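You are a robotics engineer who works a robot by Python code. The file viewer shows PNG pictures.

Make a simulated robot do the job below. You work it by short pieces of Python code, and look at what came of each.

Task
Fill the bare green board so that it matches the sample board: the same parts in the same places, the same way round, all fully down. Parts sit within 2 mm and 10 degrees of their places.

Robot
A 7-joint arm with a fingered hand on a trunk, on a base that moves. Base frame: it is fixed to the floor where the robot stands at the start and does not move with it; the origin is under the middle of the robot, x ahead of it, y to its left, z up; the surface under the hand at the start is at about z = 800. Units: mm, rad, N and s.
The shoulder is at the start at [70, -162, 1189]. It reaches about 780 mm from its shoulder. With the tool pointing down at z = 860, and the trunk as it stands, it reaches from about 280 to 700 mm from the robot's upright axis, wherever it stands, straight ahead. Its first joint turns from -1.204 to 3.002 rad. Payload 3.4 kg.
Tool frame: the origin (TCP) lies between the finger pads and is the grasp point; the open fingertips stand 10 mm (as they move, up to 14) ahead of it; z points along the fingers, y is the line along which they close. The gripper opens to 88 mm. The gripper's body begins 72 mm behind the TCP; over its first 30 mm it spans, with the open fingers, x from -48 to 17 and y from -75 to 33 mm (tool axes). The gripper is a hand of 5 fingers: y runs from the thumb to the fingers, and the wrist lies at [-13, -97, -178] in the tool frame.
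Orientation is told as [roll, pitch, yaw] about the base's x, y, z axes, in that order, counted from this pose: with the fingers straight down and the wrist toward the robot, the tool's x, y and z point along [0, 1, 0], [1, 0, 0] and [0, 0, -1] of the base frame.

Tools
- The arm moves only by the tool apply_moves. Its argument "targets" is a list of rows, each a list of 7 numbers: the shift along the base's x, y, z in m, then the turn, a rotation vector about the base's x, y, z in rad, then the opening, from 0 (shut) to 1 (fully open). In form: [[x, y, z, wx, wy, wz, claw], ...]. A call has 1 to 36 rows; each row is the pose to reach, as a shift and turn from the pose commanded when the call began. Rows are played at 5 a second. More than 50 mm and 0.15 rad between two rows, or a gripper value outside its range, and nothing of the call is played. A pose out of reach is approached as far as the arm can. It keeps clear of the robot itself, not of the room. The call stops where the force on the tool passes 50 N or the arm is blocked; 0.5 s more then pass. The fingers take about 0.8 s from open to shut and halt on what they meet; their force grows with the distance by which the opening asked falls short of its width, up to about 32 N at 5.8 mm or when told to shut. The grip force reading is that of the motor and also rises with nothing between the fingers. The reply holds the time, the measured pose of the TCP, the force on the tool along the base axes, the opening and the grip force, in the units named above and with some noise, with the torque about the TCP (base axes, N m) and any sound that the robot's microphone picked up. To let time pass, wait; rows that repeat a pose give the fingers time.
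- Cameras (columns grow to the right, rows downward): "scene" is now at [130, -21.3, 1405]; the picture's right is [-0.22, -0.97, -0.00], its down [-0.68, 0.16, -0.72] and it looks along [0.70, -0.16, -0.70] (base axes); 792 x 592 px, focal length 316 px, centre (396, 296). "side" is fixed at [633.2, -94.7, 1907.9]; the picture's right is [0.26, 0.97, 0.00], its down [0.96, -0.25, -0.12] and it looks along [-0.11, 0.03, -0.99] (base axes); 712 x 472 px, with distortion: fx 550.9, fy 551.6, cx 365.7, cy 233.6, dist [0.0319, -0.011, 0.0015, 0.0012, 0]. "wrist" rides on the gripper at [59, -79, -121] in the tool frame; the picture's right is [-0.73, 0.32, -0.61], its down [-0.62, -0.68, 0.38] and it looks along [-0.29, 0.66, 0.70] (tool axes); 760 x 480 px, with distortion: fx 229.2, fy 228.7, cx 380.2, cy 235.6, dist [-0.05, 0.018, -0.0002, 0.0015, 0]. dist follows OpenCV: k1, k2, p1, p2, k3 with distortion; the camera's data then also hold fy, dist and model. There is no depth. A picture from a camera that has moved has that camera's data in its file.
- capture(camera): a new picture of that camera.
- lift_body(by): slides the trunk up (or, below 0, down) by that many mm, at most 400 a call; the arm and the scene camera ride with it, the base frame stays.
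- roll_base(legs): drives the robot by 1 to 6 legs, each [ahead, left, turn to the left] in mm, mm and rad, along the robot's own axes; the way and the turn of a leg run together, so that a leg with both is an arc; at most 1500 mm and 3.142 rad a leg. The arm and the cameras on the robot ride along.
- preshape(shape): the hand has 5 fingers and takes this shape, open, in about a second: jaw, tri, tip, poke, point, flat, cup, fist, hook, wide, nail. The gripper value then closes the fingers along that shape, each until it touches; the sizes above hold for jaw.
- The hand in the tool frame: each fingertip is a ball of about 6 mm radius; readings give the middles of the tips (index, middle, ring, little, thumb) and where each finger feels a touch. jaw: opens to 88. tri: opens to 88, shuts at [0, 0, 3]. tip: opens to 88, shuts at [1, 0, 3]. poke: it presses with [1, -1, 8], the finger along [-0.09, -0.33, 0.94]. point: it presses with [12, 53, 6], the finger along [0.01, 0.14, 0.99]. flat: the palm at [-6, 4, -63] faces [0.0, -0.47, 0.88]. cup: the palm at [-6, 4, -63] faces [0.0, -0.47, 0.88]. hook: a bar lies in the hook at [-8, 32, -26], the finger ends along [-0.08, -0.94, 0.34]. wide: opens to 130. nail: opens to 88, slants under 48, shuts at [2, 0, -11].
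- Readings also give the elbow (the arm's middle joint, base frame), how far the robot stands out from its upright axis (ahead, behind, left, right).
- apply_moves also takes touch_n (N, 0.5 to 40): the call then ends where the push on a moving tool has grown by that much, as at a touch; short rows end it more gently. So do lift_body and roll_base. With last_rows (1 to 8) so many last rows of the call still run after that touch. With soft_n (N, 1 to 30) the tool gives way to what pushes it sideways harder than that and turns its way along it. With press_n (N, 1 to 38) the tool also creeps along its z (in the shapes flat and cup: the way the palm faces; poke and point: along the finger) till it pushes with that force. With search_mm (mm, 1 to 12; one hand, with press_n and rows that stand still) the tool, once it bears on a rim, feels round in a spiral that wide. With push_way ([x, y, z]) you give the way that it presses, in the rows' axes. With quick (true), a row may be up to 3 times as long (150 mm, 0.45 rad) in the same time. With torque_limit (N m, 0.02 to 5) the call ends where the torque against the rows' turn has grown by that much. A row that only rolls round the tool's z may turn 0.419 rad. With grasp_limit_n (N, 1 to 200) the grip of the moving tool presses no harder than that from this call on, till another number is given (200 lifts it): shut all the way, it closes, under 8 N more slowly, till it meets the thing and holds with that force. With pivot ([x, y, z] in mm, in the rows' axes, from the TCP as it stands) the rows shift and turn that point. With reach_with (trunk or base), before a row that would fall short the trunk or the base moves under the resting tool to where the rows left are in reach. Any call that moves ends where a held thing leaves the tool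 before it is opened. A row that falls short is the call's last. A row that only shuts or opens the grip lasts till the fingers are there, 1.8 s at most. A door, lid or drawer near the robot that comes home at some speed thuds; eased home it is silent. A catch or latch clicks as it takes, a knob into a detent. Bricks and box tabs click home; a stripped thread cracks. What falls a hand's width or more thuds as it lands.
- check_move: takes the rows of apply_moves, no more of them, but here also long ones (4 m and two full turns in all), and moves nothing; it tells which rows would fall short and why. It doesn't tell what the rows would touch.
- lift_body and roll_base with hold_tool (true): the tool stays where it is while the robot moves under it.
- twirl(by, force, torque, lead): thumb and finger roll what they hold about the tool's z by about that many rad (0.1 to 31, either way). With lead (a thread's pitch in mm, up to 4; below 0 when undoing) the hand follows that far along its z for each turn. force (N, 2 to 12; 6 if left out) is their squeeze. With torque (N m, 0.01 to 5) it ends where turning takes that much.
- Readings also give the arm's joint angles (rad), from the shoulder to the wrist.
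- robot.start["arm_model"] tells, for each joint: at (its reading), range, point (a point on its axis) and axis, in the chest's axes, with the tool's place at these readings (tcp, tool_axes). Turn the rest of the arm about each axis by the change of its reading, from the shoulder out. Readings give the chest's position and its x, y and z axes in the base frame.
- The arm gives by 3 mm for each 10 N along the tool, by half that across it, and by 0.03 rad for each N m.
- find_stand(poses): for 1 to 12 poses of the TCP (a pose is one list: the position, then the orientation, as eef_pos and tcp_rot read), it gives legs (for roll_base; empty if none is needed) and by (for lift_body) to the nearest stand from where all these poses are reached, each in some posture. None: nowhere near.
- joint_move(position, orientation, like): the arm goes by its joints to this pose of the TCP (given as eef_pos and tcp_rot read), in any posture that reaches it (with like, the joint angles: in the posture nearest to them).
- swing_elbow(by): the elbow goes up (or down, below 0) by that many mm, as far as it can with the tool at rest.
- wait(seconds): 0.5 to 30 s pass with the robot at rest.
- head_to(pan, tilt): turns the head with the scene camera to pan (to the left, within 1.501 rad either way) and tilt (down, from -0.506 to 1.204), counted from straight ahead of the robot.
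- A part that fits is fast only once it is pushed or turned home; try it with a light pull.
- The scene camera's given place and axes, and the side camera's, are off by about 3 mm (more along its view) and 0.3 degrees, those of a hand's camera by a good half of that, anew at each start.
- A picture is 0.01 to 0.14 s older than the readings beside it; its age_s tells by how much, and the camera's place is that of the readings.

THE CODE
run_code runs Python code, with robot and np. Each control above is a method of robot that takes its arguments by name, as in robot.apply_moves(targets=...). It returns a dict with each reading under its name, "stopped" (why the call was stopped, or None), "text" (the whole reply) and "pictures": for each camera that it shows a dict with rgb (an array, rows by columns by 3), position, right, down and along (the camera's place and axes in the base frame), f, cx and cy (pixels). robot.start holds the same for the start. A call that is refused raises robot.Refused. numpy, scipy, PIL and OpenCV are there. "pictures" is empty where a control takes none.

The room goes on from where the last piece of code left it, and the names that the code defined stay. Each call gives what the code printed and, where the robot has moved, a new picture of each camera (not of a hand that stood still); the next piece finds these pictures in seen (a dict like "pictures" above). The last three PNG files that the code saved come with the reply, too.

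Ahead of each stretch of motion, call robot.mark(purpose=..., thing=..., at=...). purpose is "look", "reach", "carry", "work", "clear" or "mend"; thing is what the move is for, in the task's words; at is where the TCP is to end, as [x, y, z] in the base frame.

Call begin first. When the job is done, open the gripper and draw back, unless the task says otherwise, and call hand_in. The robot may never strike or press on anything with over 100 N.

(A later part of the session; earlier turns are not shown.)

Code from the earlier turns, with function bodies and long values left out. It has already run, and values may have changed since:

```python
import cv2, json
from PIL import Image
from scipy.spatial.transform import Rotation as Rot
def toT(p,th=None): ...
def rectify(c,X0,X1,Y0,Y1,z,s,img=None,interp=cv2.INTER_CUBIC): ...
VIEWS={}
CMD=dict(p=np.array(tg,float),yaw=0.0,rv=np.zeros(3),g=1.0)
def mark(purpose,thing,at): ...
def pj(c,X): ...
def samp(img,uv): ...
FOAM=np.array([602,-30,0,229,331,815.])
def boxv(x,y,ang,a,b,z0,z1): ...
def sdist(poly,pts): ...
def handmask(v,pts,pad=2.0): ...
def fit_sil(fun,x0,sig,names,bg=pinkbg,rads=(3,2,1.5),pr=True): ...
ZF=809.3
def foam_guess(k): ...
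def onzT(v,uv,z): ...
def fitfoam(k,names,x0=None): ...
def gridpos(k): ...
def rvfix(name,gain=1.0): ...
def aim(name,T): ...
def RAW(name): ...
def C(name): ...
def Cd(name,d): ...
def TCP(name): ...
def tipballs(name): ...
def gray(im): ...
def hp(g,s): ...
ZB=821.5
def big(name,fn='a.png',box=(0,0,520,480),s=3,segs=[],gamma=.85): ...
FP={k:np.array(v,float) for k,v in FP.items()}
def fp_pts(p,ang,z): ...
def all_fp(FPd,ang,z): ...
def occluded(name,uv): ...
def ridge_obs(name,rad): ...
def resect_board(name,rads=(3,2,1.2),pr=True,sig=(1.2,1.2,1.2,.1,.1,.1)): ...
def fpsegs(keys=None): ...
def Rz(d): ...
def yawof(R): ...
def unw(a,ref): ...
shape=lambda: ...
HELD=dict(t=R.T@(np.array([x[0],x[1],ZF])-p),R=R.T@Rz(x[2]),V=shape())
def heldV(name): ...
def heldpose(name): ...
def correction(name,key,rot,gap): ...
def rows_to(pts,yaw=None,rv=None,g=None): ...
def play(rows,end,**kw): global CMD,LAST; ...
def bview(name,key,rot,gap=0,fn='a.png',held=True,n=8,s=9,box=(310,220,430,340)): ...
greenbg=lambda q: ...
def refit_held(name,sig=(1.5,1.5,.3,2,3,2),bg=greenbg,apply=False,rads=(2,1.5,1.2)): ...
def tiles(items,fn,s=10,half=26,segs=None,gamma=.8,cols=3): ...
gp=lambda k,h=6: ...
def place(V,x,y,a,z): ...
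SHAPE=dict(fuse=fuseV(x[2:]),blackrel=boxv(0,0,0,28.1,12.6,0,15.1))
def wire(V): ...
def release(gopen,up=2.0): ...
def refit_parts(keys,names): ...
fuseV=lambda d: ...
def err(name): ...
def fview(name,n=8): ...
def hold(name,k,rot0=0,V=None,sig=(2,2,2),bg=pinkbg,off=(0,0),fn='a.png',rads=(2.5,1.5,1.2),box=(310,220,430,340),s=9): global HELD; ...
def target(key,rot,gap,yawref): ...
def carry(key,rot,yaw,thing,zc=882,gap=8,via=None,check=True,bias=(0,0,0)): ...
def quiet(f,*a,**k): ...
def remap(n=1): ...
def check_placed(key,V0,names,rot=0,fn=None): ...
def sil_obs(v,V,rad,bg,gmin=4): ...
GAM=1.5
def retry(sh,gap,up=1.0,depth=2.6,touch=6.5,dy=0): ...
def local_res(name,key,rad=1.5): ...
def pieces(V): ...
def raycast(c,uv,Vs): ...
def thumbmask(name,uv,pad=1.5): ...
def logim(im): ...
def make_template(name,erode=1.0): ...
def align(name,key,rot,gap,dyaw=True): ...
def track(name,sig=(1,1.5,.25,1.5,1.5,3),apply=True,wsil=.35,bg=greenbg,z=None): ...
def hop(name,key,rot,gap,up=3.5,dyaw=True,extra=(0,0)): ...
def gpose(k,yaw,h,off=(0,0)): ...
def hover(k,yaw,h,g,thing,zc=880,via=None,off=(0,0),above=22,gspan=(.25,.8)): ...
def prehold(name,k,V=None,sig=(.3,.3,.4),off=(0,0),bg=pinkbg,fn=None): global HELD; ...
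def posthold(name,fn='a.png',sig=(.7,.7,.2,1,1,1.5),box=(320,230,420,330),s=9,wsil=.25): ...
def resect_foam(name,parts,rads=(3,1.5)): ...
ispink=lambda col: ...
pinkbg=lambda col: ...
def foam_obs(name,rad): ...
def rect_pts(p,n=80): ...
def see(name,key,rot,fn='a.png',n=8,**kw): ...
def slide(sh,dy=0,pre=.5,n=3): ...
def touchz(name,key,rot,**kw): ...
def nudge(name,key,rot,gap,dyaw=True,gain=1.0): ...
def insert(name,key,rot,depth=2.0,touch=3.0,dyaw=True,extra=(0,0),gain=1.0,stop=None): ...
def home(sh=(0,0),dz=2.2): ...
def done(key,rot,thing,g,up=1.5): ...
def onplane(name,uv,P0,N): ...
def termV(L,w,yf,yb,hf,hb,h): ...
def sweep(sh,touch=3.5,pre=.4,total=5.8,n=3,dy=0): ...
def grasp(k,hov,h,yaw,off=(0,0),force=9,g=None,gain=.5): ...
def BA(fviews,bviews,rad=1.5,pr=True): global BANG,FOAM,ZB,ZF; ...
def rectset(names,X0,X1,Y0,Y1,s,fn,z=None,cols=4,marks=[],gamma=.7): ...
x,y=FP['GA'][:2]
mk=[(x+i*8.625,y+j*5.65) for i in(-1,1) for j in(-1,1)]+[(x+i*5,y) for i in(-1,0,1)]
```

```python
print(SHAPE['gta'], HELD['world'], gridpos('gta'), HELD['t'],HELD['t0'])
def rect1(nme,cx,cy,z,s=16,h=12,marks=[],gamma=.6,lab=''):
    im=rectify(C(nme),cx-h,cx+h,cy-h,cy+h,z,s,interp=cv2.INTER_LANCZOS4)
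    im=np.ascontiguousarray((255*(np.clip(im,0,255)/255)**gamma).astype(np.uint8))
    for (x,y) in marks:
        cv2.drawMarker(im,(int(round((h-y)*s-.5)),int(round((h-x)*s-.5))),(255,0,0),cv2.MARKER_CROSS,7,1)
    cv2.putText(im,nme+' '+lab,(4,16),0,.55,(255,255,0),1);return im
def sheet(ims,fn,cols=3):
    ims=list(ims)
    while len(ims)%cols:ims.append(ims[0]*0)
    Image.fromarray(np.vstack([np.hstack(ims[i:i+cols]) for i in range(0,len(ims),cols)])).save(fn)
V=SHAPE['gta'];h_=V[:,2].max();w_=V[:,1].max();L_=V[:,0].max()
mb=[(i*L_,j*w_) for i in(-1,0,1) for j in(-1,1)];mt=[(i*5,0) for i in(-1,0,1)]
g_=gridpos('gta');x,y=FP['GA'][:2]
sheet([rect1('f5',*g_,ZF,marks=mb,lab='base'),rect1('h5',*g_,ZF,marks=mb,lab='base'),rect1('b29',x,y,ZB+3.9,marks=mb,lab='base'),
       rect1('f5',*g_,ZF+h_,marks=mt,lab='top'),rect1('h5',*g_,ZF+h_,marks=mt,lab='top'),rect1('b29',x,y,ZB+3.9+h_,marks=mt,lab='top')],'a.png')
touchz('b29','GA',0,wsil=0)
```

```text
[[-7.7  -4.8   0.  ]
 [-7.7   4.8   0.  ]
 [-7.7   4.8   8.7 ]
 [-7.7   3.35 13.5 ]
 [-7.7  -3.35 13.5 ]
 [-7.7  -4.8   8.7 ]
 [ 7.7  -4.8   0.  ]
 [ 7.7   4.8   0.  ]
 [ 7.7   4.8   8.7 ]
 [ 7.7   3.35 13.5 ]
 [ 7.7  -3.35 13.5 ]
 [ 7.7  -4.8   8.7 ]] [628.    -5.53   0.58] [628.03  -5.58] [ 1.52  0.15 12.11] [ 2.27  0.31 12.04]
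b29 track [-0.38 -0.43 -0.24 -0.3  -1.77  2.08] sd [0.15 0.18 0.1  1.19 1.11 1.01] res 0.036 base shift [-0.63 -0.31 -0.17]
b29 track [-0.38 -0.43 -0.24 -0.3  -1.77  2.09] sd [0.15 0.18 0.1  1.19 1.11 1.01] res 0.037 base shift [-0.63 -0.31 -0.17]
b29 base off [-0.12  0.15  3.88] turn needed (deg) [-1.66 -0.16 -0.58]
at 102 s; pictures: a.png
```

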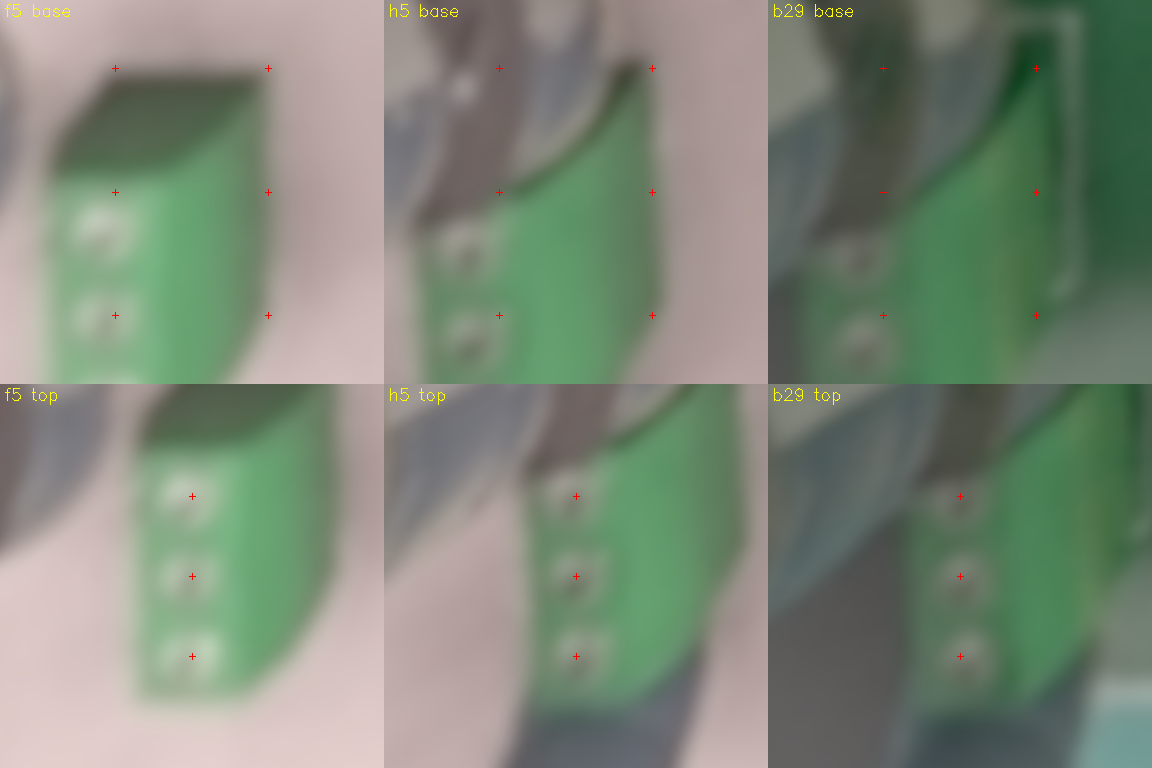

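```python
def enh(nme,box,s,lo=None,hi=None):
    c=C(nme);x0,y0,x1,y1=box;im=cv2.resize(np.ascontiguousarray(c['rgb'][y0:y1,x0:x1]).astype(np.float32),None,fx=s,fy=s,interpolation=cv2.INTER_LANCZOS4)
    lo=np.percentile(im,1) if lo is None else lo;hi=np.percentile(im,99) if hi is None else hi
    im=np.ascontiguousarray((255*np.clip((im-lo)/(hi-lo),0,1)**.8).astype(np.uint8));cv2.putText(im,nme,(4,16),0,.55,(255,255,0),1);return im
sheet([enh(n_,(342,258,384,300),14) for n_ in ['h5','b27','b28','b29']],'a.png',2)
for n_,(cx,cy),z in (('f5',gridpos('gta'),ZF),('h5',gridpos('gta'),ZF),('b29',FP['GA'][:2],ZB+3.9)):
    print(n_)
    for dx in(4,-3):
        ys=np.arange(-2,-8.1,-.5);P_=np.array([[cx+dx+e,cy+y_,z] for y_ in ys for e in(-1,0,1)]);v_=samp(C(n_)['rgb'],pj(C(n_),P_)).reshape(len(ys),3,3).mean(1)
        print(dx,' '.join(f'{y_}:{a[0]:.0f},{a[1]:.0f}' for y_,a in zip(ys,v_)))
```

```text
f5
4 -2.0:46,69 -2.5:49,72 -3.0:53,75 -3.5:58,77 -4.0:67,80 -4.5:83,87 -5.0:102,98 -5.5:119,107 -6.0:131,113 -6.5:138,116 -7.0:143,119 -7.5:146,121 -8.0:149,124
-3 -2.0:58,104 -2.5:58,99 -3.0:59,93 -3.5:61,88 -4.0:67,86 -4.5:78,88 -5.0:94,95 -5.5:109,102 -6.0:122,107 -6.5:129,110 -7.0:134,112 -7.5:138,115 -8.0:142,118
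h5
4 -2.0:45,67 -2.5:45,70 -3.0:47,73 -3.5:49,73 -4.0:53,71 -4.5:65,75 -5.0:85,86 -5.5:105,97 -6.0:116,102 -6.5:120,102 -7.0:122,102 -7.5:124,103 -8.0:126,105
-3 -2.0:49,88 -2.5:49,84 -3.0:48,81 -3.5:48,78 -4.0:50,75 -4.5:56,74 -5.0:68,78 -5.5:86,86 -6.0:102,95 -6.5:113,100 -7.0:120,102 -7.5:124,104 -8.0:126,105
b29
4 -2.0:25,50 -2.5:25,53 -3.0:24,56 -3.5:24,59 -4.0:24,60 -4.5:22,57 -5.0:20,52 -5.5:16,45 -6.0:16,42 -6.5:22,45 -7.0:27,48 -7.5:25,47 -8.0:19,43
-3 -2.0:34,74 -2.5:34,72 -3.0:33,69 -3.5:31,67 -4.0:29,64 -4.5:27,62 -5.0:26,59 -5.5:25,55 -6.0:26,53 -6.5:30,54 -7.0:32,54 -7.5:29,51 -8.0:23,46
at 102 s; pictures: a.png
```

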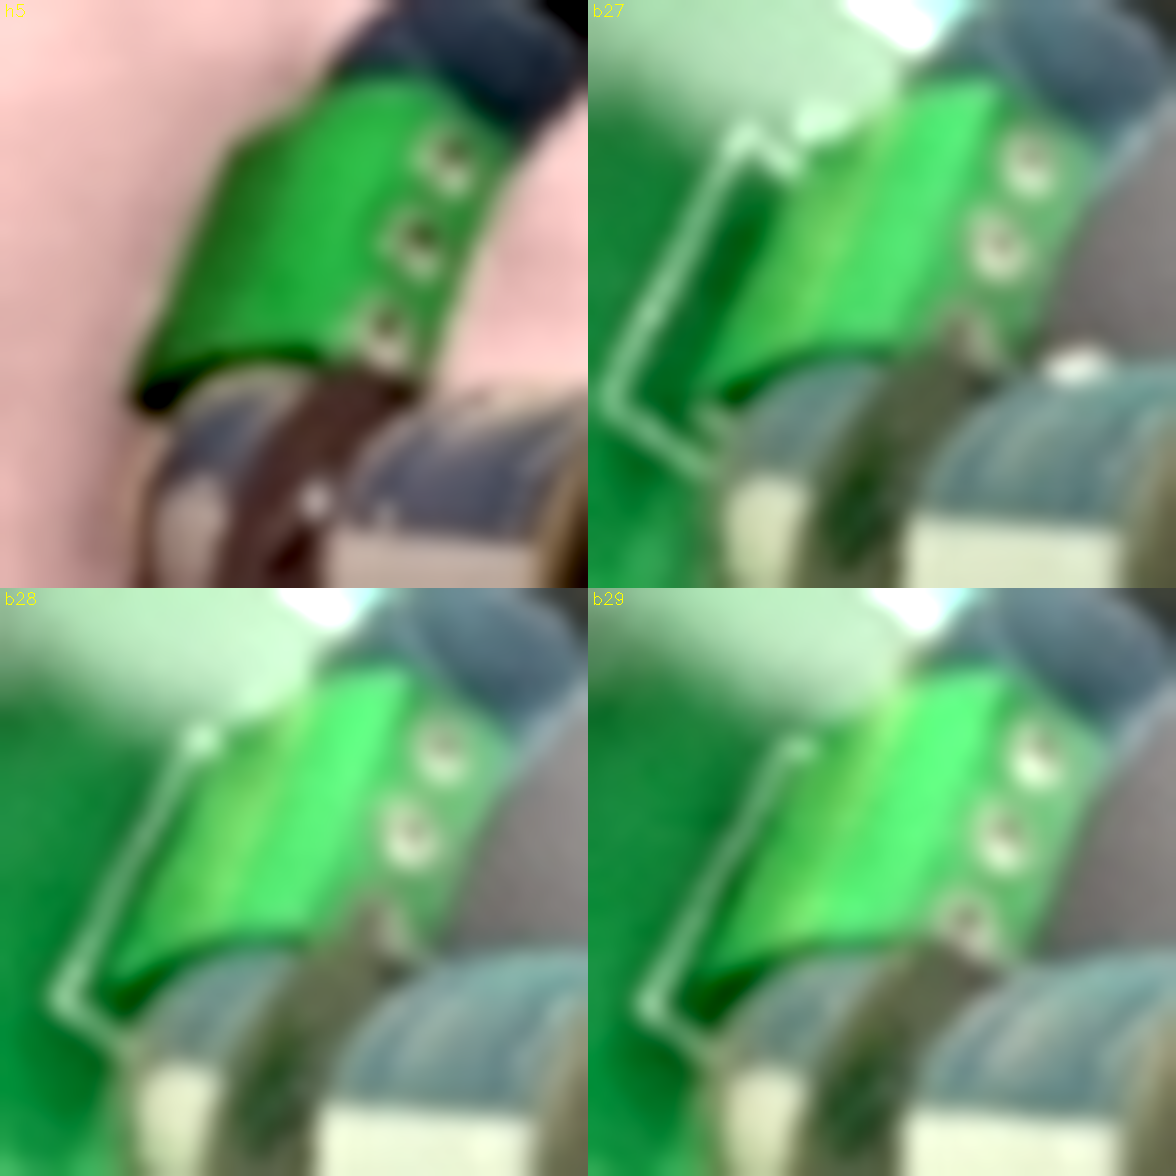

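```python
import scipy.ndimage as ndi
print(GAM)
def prof(nme,p0,p1,rad=5,ch=1):
    p0=np.array(p0,float);p1=np.array(p1,float);t=(p1-p0)/np.linalg.norm(p1-p0);n=np.array([t[1],-t[0]]);s=np.arange(-rad,rad+.01,.25)
    uv=p0[None,None]+np.linspace(0,1,15)[:,None,None]*(p1-p0)+s[None,:,None]*n
    v=(samp(C(nme)['rgb'],uv)/255)**GAM
    return s,v.mean(0),n
import matplotlib
```

```text
1.5
Traceback (most recent call last):
  File "code82", line 8, in <module>
    import matplotlib
ModuleNotFoundError: No module named 'matplotlib'
at 102 s; pictures: none, as the robot has not moved
```

```python
o=np.array([342,258])-.5
p0=o+np.array([225,190])/14;p1=o+np.array([150,345])/14
for n_ in ['h5','b27','b28','b29']:
    s,v_,n=prof(n_,p0,p1,4)
    g_=np.gradient(v_[:,1]);gr=np.gradient(v_[:,0])
    print(n_,'n',n);print(' G',' '.join(f'{a*1000:.0f}' for a in v_[::2,1]));print(' R',' '.join(f'{a*1000:.0f}' for a in v_[::2,0]))
print(s[::2])
def blob(nme,uv,r=2.2):
    c=C(nme);L=(c['rgb'][...,0]/255)**GAM;u=np.array(uv,float)
    for i in range(6):
        gx,gy=np.meshgrid(np.arange(-4,4.01,.25),np.arange(-4,4.01,.25));P=np.stack([gx+u[0],gy+u[1]],-1);v=samp(np.dstack([L]*3),P)[...,0];rr=np.hypot(gx,gy)
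        b=np.median(v[(rr>2.6)&(rr<3.2)]);w=np.clip(v-b,0,None);w=np.minimum(w,.6*w[rr<r].max())*(rr<r+.3);u=u+[(w*gx).sum()/w.sum(),(w*gy).sum()/w.sum()]
    return u
for n_ in ['h5','b27','b28','b29']:
    print(n_,blob(n_,o+np.array([446,162])/14),blob(n_,o+np.array([414,246])/14))
```

```text
h5 n [0.9  0.44]
 G 256 253 250 248 243 233 214 191 170 160 159 164 171 177 183 189 197
 R 338 331 322 311 292 263 221 174 133 104 89 84 83 82 83 83 84
b27 n [0.9  0.44]
 G 71 69 70 74 82 95 109 123 133 140 146 151 155 158 161 161 159
 R 21 19 18 19 21 25 30 36 40 43 47 50 53 55 56 55 51
b28 n [0.9  0.44]
 G 95 102 102 95 90 93 103 116 127 135 141 146 150 154 157 158 157
 R 40 47 46 38 30 28 30 34 38 41 45 48 52 55 56 54 51
b29 n [0.9  0.44]
 G 72 80 86 85 81 81 87 97 107 115 121 126 131 137 142 147 150
 R 25 33 37 35 30 25 25 27 30 32 34 37 41 45 48 50 50
[-4.  -3.5 -3.  -2.5 -2.  -1.5 -1.  -0.5  0.   0.5  1.   1.5  2.   2.5  3.   3.5  4. ]
h5 [373.25 269.56] [371.01 275.61]
b27 [373.11 269.77] [370.81 275.37]
b28 [373.13 269.81] [370.72 275.34]
b29 [373.52 270.2 ] [371.   275.83]
at 102 s; pictures: none, as the robot has not moved
```

```python
HELD['t']=HELD['t0']+[-.08,-.31,-.17];HELD['R']=Rot.from_rotvec(np.radians([0,0,2.3])).as_matrix()@HELD['R0'];make_template('b29');HELD['dz']=0.15
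correction('b29','GA',0,0)
mark('mend','second green terminal',(*FP['GA'][:2],836))
a=toT(CMD['p']);r1,end=rows_to([a+[0,0,1.2],a+[.15,.55,1.3],a+[.15,.55,.9]],yaw=CMD['yaw']-.7);play(r1,end)
see('b30','GA',0,wsil=0)
```

```text
b29 base off [-0.1  -0.4   3.88] turn needed (deg) [ 0.11  0.17 -0.37]
t 102.5 stop None eef [517.02 422.6  840.4 ] F [-0.12  0.59 -0.4 ] M [-0.02, 0.01, 0.0] open 8.2 gf 5.1 tips [0.9, 11.4, 4.0] [1.6, -13.1, 3.5] q [0.949, 0.281, -1.695, 1.243, 1.756, -1.21, -1.84] cz 1323.7
   > touch: [[0.9, 6.2, 4.0], -, -, -, [1.6, -8.5, 2.7]]
   > joints allow a turn about the tool's z of: [3.142, -2.094]
b30 tcp [517.19 422.44 840.78] [  -0.33   -0.17 -178.26] cmd [518.34 422.51 840.93] 181.6609613951661
b30 d [ 0.51  1.2  -0.21  0.02 -0.01 -0.05] n 248 med 0.04 tcp [518.   423.54 840.77]
b30 track [0.09 0.03 0.13 0.05 0.33 0.05] sd [0.15 0.21 0.24 0.93 0.86 0.65] res 0.021 base shift [0.14 0.03 0.11]
b30 base off [-0.55 -0.1   4.74] turn needed (deg) [0.41 0.13 0.18]
arm err [-0.34  1.03 -0.16  0.03]
at 103 s; pictures: scene, wrist, side, a.png
```

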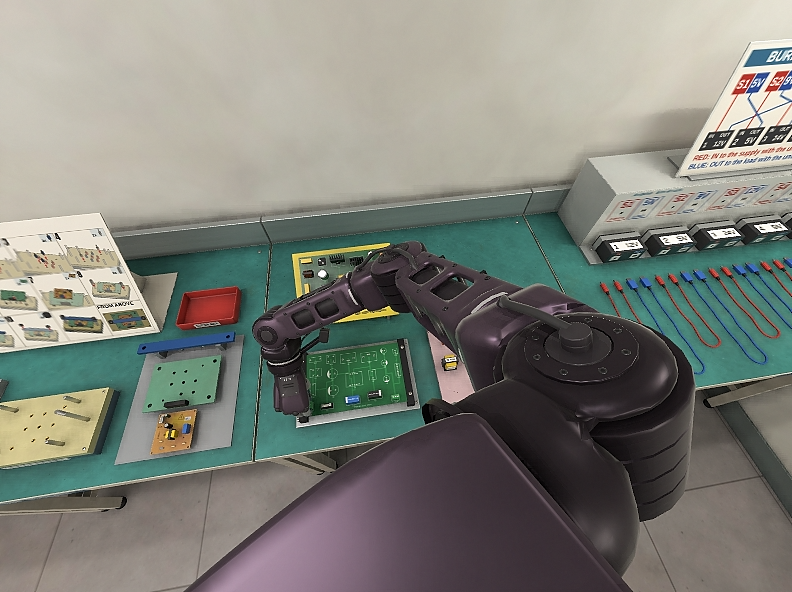

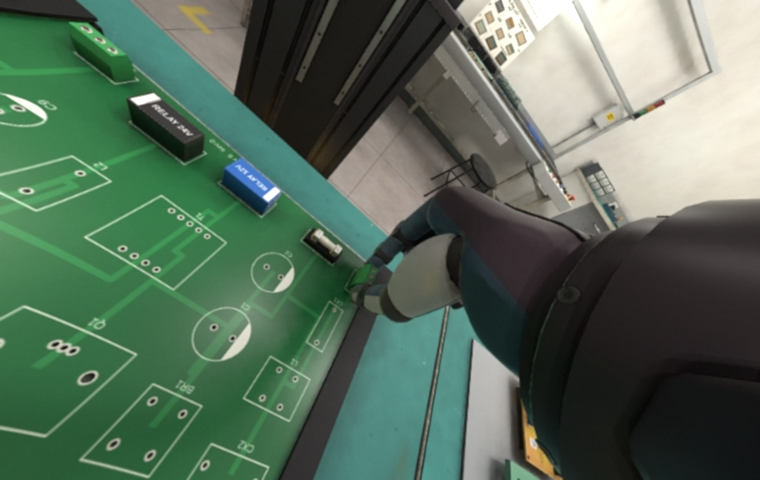

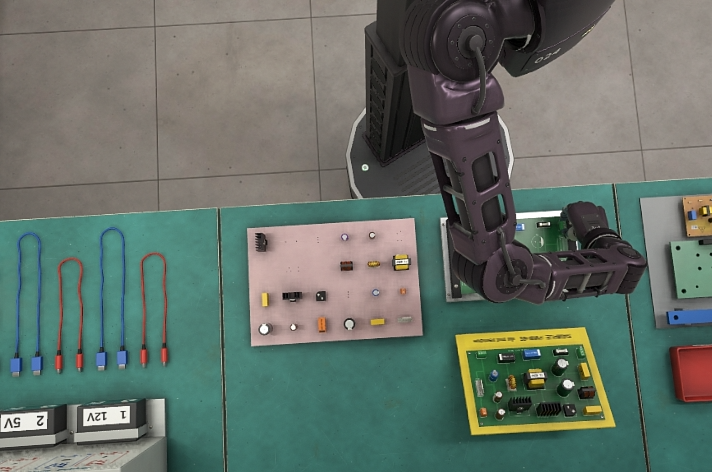

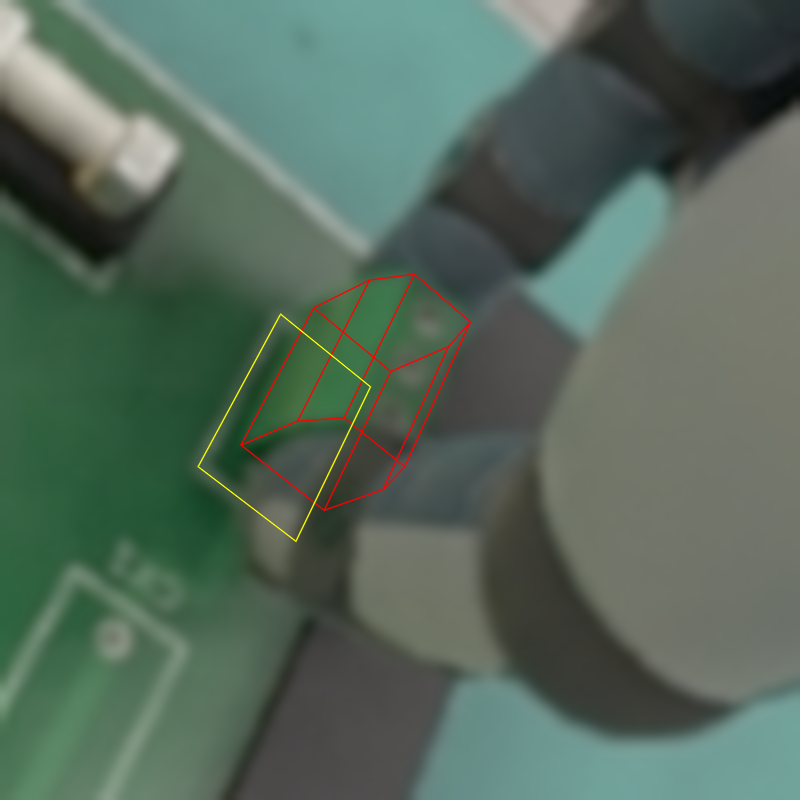

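```python
def glide(P,touch=3.5,dy=0):
    a=toT(CMD['p']);return play(*rows_to([a+p for p in np.array(P,float)],yaw=CMD['yaw']+dy),touch_n=touch)
mark('work','second green terminal',(*FP['GA'][:2],836))
glide([(.25,.1,-.5),(.5,.1,-1.0),(.8,.1,-1.4),(1.1,.1,-1.9),(1.1,.1,-2.8),(.9,.1,-3.9),(.7,.1,-5),(.7,.1,-6.2)])
see('b31','GA',0,wsil=0)
```

```text
t 104.9 stop stopped in row 8: the force on the tool changed by as much as was asked; the commanded pose now lies on the row's line, as far along as the tool got eef [517.82 423.68 836.6 ] F [-0.86 -0.78  1.9 ] M [0.01, 0.01, 0.01] open 8.2 gf 5.3 tips [0.9, 11.4, 4.0] [1.0, -12.1, 3.5] q [0.941, 0.269, -1.691, 1.213, 1.756, -1.211, -1.857] cz 1323.7
   > touch: [[1.5, 7.1, 5.0], -, -, -, [1.0, -7.2, 2.9]]
   > joints allow a turn about the tool's z of: [3.142, -2.094]
   > stopped in row 8: the force on the tool changed by as much as was asked; the commanded pose now lies on the row's line, as far along as the tool got
b31 tcp [517.84 423.17 836.28] [  -0.28   -0.13 -178.27] cmd [519.04 422.61 836.03] 181.6609613951661
b31 d [ 0.36  1.26  0.22 -0.   -0.03 -0.02] n 239 med 0.046 tcp [518.36 424.35 835.91]
b31 track [0.37 0.08 0.15 0.36 0.46 1.84] sd [0.17 0.23 0.24 1.22 1.   1.02] res 0.026 base shift [0.43 0.1  0.13]
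b31 base off [-0.24  0.42 -0.13] turn needed (deg) [0.55 0.45 1.95]
arm err [-0.68  1.74 -0.21  0.05]
at 105 s; pictures: scene, wrist, side, a.png
```

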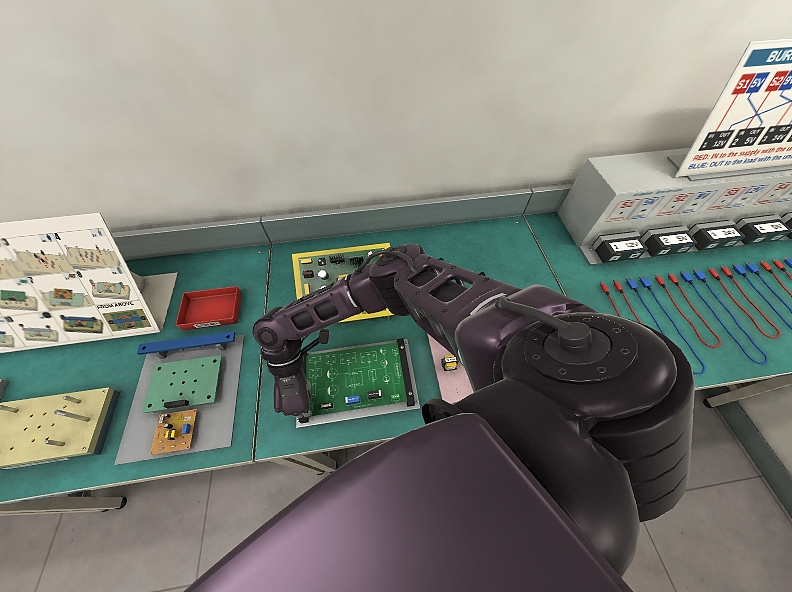

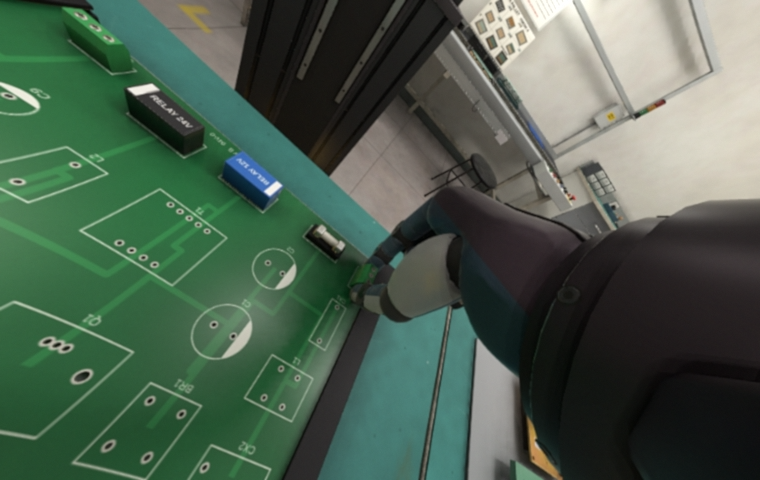

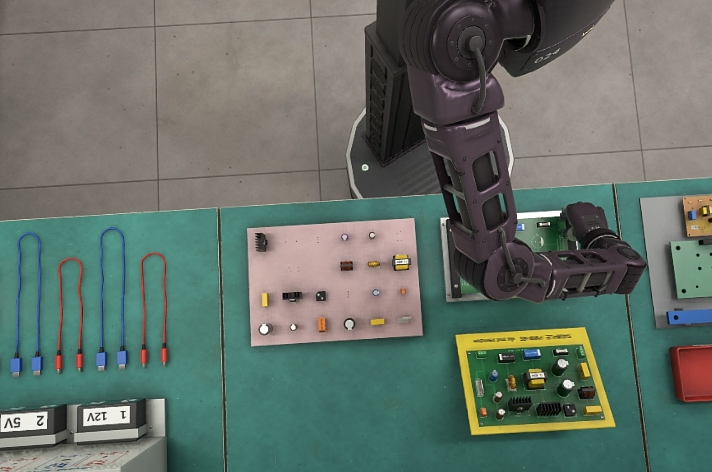

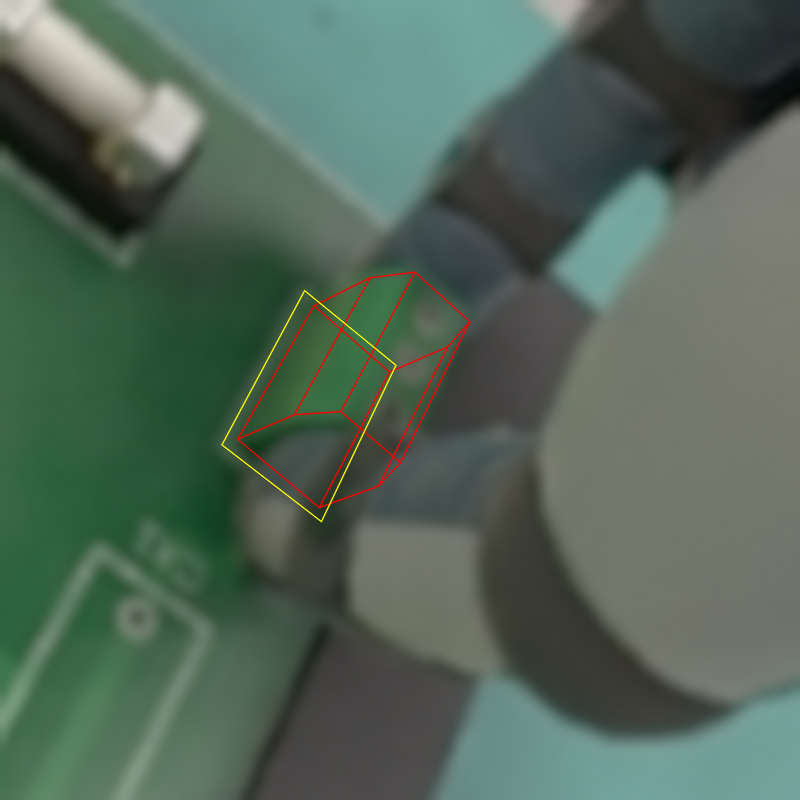

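```python
done('GA',0,'second green terminal',.24,up=.5)
g_=gridpos('header')
vs_=['w0','w1','w2','w3','f1','f2','f3','h3','f4','f5','h5']
for n_ in vs_:
    c=C(n_);u=pj(c,[[*g_,ZF+3]])[0];print(n_,u.round(),round(np.linalg.norm(toT(c['position'])-[*g_,ZF])),toT(c['position']))
```

```text
t 106.3 stop None eef [519.74 423.25 836.9 ] F [-0.63  0.08  0.3 ] M [-0.03, 0.02, -0.01] open 21.1 gf 0.1 tips [0.0, 17.0, 3.3] [0.0, -16.9, 3.5] q [0.942, 0.274, -1.691, 1.218, 1.756, -1.211, -1.855] cz 1323.7
   > joints allow a turn about the tool's z of: [3.142, -2.094]
w0 [214.  65.] 626 [ 353.6  -281.03 1178.53]
w1 [224. 320.] 372 [ 637.63   85.41 1179.07]
w2 [189. 441.] 235 [ 720.8   137.78 1040.12]
w3 [189. 441.] 235 [ 720.96  137.87 1040.32]
f1 [450. 219.] 382 [ 513.97 -190.29  986.62]
f2 [485. 234.] 403 [ 456.6  -192.61  963.62]
f3 [-20. 999.] 190 [596.77  44.48 969.24]
h3 [-392. 1920.] 171 [595.    45.14 944.51]
f4 [477. 869.] 282 [ 598.86 -116.8   965.  ]
f5 [421. 422.] 230 [711.18 -61.38 968.94]
h5 [450. 432.] 213 [708.63 -62.42 942.81]
at 106 s; pictures: scene, wrist, side
```

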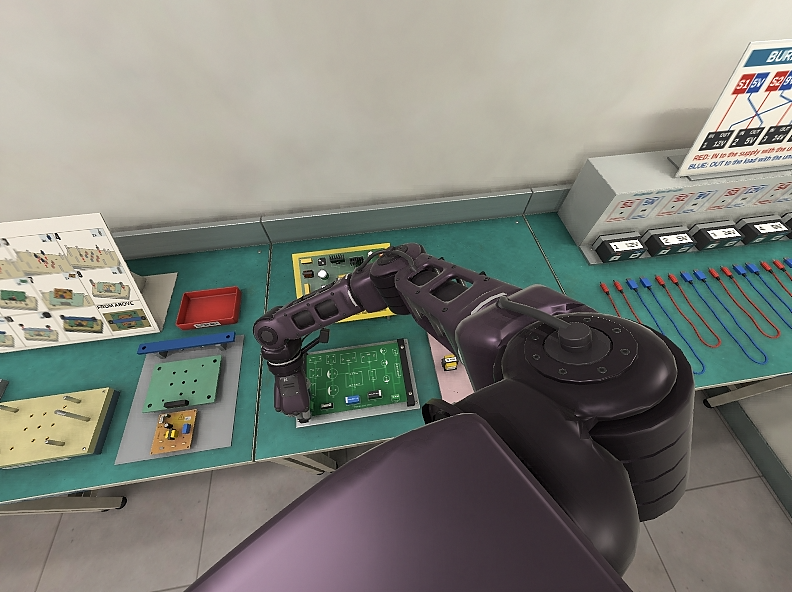

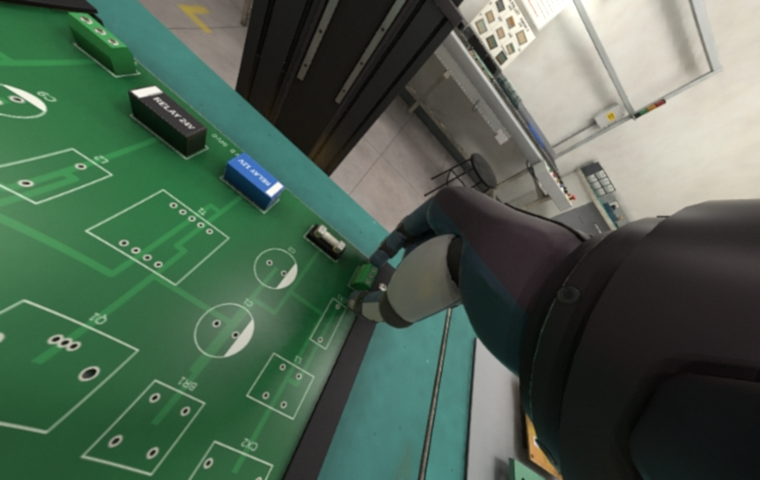

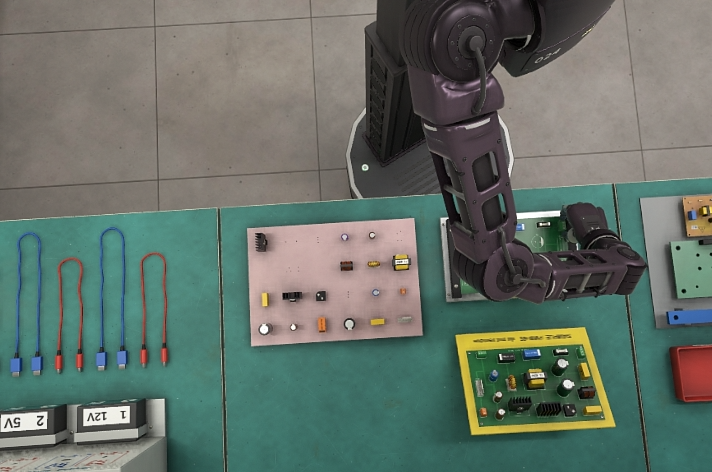

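```python
g_=gridpos('header');Vh=boxv(*g_,FOAM[2],8.5,27.3,ZF,ZF+7)
tiles([(n_,[[*g_,ZF+3]]) for n_ in ['w1','w2','w3','f5','h5','side']],'a.png',s=10,half=22,gamma=1.2)
c=C('w2');Image.fromarray(np.clip(cv2.resize(c['rgb'],None,fx=2,fy=2,interpolation=cv2.INTER_CUBIC),0,255).astype(np.uint8)).save('b.png')
```

```text
at 106 s; pictures: a.png, b.png
```

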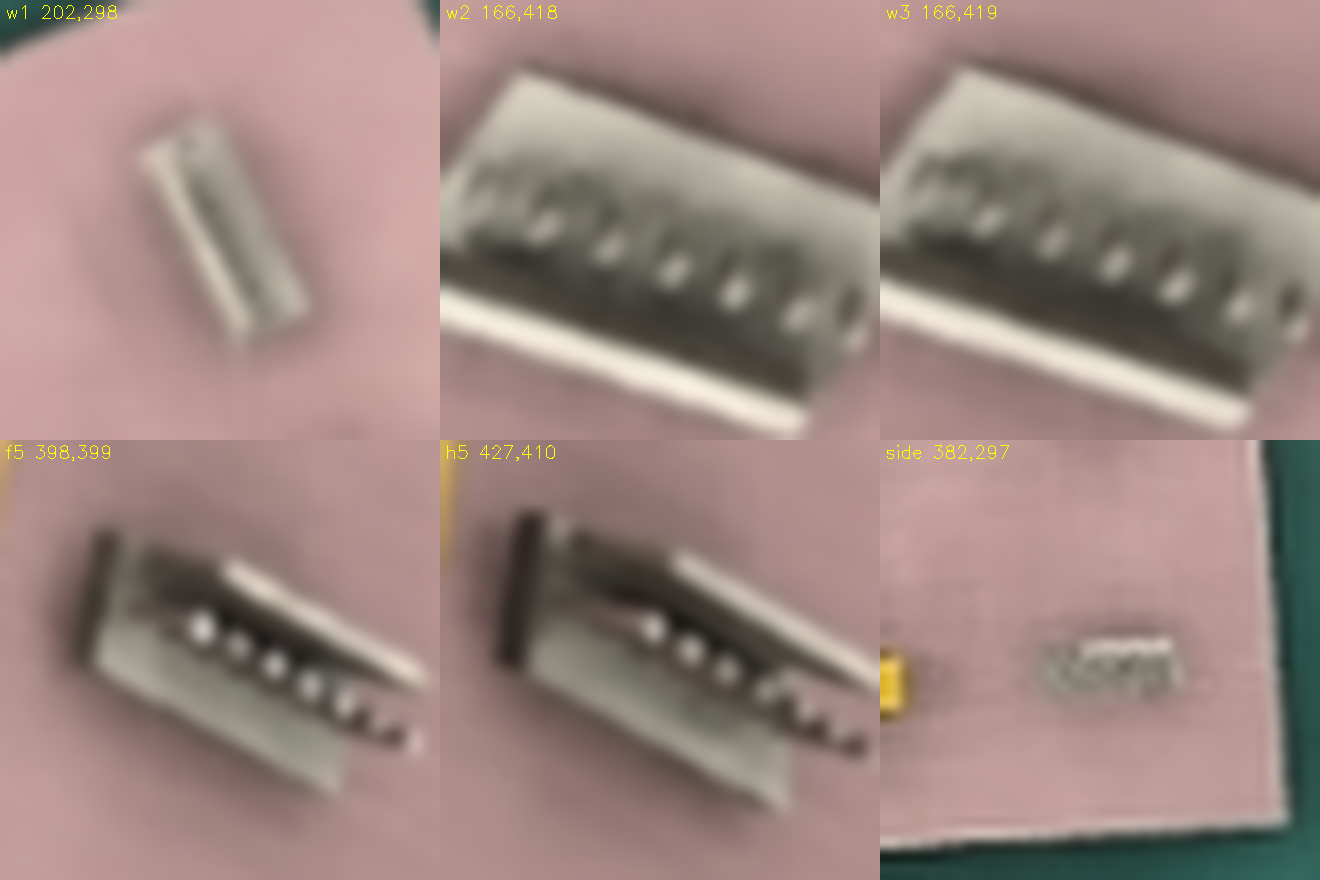

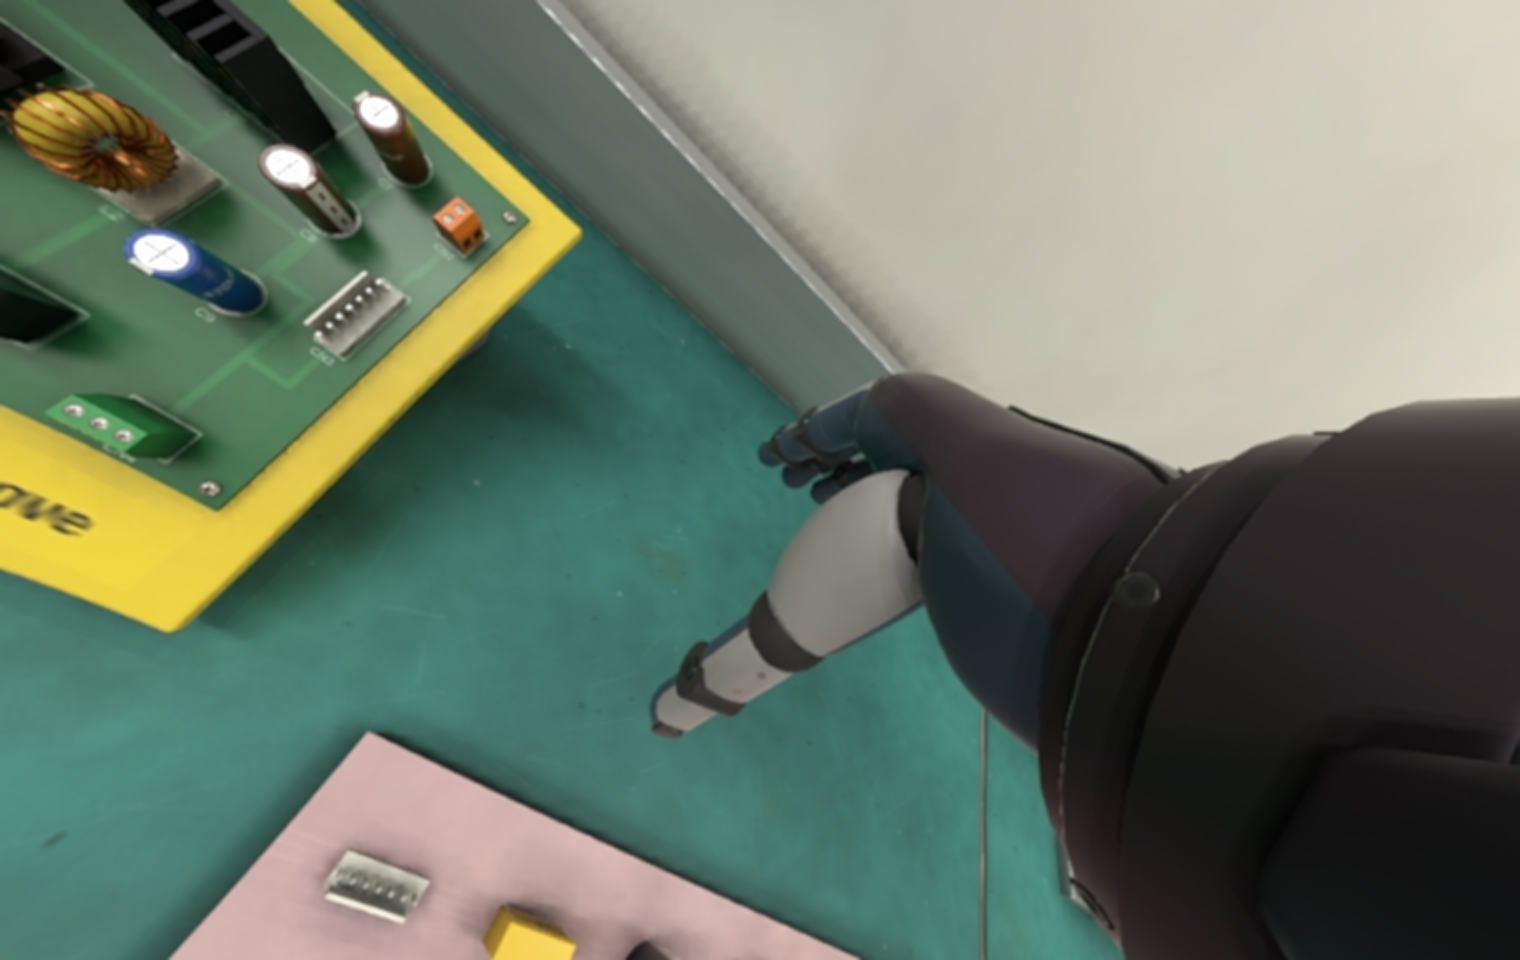

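```python
g_=gridpos('header')
def tp(nme,org,px,s=10): return np.array(org)+np.array(px)/s-.5
def onY(nme,uv,y): return onplane(nme,np.atleast_2d(uv),[0,g_[1]+y,0],np.array([0,1.,0]))[0]-[*g_,ZF]
for lab,px,y in (('pin1',(203,187),-11.88),('pin7',(412,302),11.88),('wall near',(222,130),-13.7),('wall far',(428,243),13.7),('base near back',(95,222),-13.7),('base far back',(340,357),13.7),('bottom near back',(75,222),-13.7),('bottom near front',(98,92),-13.7)):
    print('f5',lab,onY('f5',tp('f5',(398,399),px),y))
for lab,px,y in (('pin1',(215,186),-11.88),('pin7',(415,305),11.88),('wall near',(232,120),-13.7),('base near back',(88,232),-13.7),('base far back',(350,372),13.7),('bottom near back',(62,228),-13.7),('bottom near front',(80,72),-13.7)):
    print('h5',lab,onY('h5',tp('h5',(427,410),px),y))
def hdrV(L=27.4,W=8.5,hb=3.2,tw=1.4,hw=10.5,hp=11,yp=0):
    return np.vstack([boxv(0,0,0,W,L,0,hb),boxv(-W/2+tw/2,0,0,tw,L,hb,hw),boxv(yp,0,0,1.1,24.9,hb,hp)])
V=place(hdrV(),*g_,FOAM[2],ZF)
tiles([(n_,[[*g_,ZF+5]]) for n_ in ['w2','f5','h5']],'a.png',s=8,half=30,gamma=1.,segs=[wire(V)]*3)
x,y=FP['HD'][:2]
rectset(['b24','b25','b26','b17','b18','b27'],x-18,x+18,y-14,y+12,14,'b.png',marks=[(x+i*3.96,y) for i in range(-3,4)]+[(x+i*14.68,y+j*5.28) for i in(-1,1) for j in(-1,1)],cols=3)
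```

```text
f5 pin1 [ -0.15 -11.88  10.51]
f5 pin7 [-0.26 11.88 10.73]
f5 wall near [ -3.52 -13.7   13.1 ]
f5 wall far [-4.51 13.7  10.  ]
f5 base near back [  3.86 -13.7    2.31]
f5 base far back [ 4.06 13.7   3.01]
f5 bottom near back [  4.17 -13.7    0.26]
f5 bottom near front [ -4.31 -13.7   -0.25]
h5 pin1 [ -0.29 -11.88  10.72]
h5 pin7 [-0.36 11.88  9.31]
h5 wall near [ -3.68 -13.7   12.92]
h5 base near back [  4.15 -13.7    2.58]
h5 base far back [ 4.04 13.7   3.29]
h5 bottom near back [  4.33 -13.7    0.4 ]
h5 bottom near front [ -4.48 -13.7    0.01]
at 106 s; pictures: a.png, b.png
```

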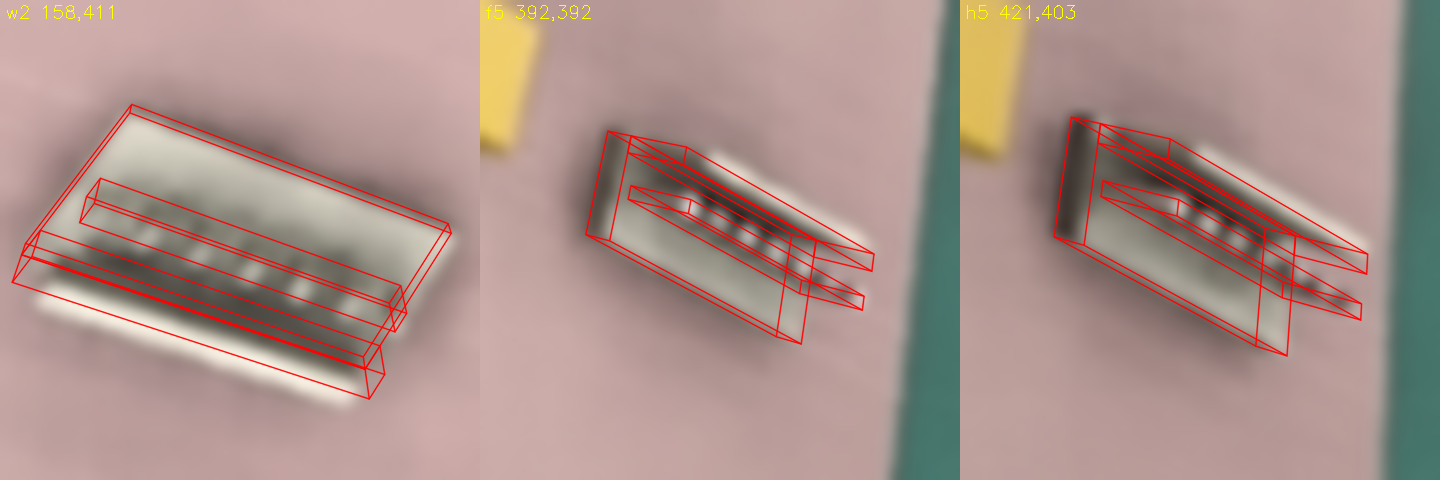

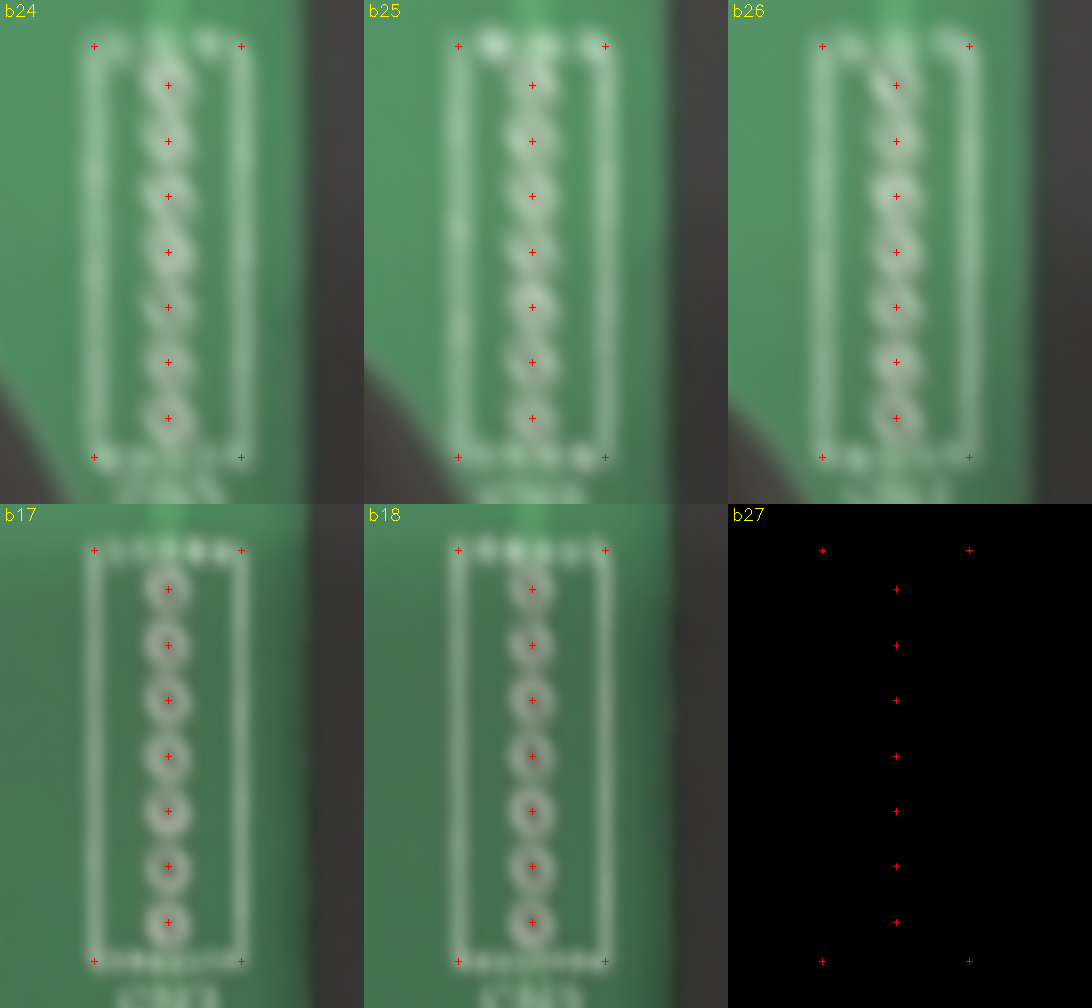

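```python
def hdrV(L=27.4,W=8.5,hb=3.0,tw=1.4,hw=11.7,hp=10.8,Lw=24.2):
    return np.vstack([boxv(0,0,0,W,L,0,hb),boxv(-W/2+tw/2,0,0,tw,Lw,hb,hw),boxv(0,0,0,1.1,24.9,hb,hp)])
SHAPE['header']=hdrV()
r=hover('header',90,14.5,.41,'white header',off=(-1.5,0))
if r:
    fview('f6');prehold('f6','header',sig=(.3,.3,.3),fn='a.png')
```

```text
16 every row is in reach
t 109.9 stop None eef [682.25  99.92 848.3 ] F [0.18 0.14 0.  ] M [0.01, 0.0, -0.02] open 34.9 gf 0.1 tips [-0.5, 24.4, 2.7] [0.4, -24.0, 3.7] q [0.478, 1.274, -1.326, 1.412, 2.442, -0.555, -1.782] cz 1325.2
   > joints allow a turn about the tool's z of: [1.222, -2.443]
f6 tcp [682.41 100.98 846.84] [ 0.16 -0.37 90.21] cmd [682.73 101.77 847.01] 90.15930441218293
f6 d [ 0.83  0.78 -0.87 -0.03  0.03 -0.13] tcp [683.1  100.16 847.59] edges [11, 0, 0, 0] board 259 sd z 0.08
    f6:48/0.30
off grid [0.26 0.71 2.75]
at 110 s; pictures: scene, wrist, side, a.png
```

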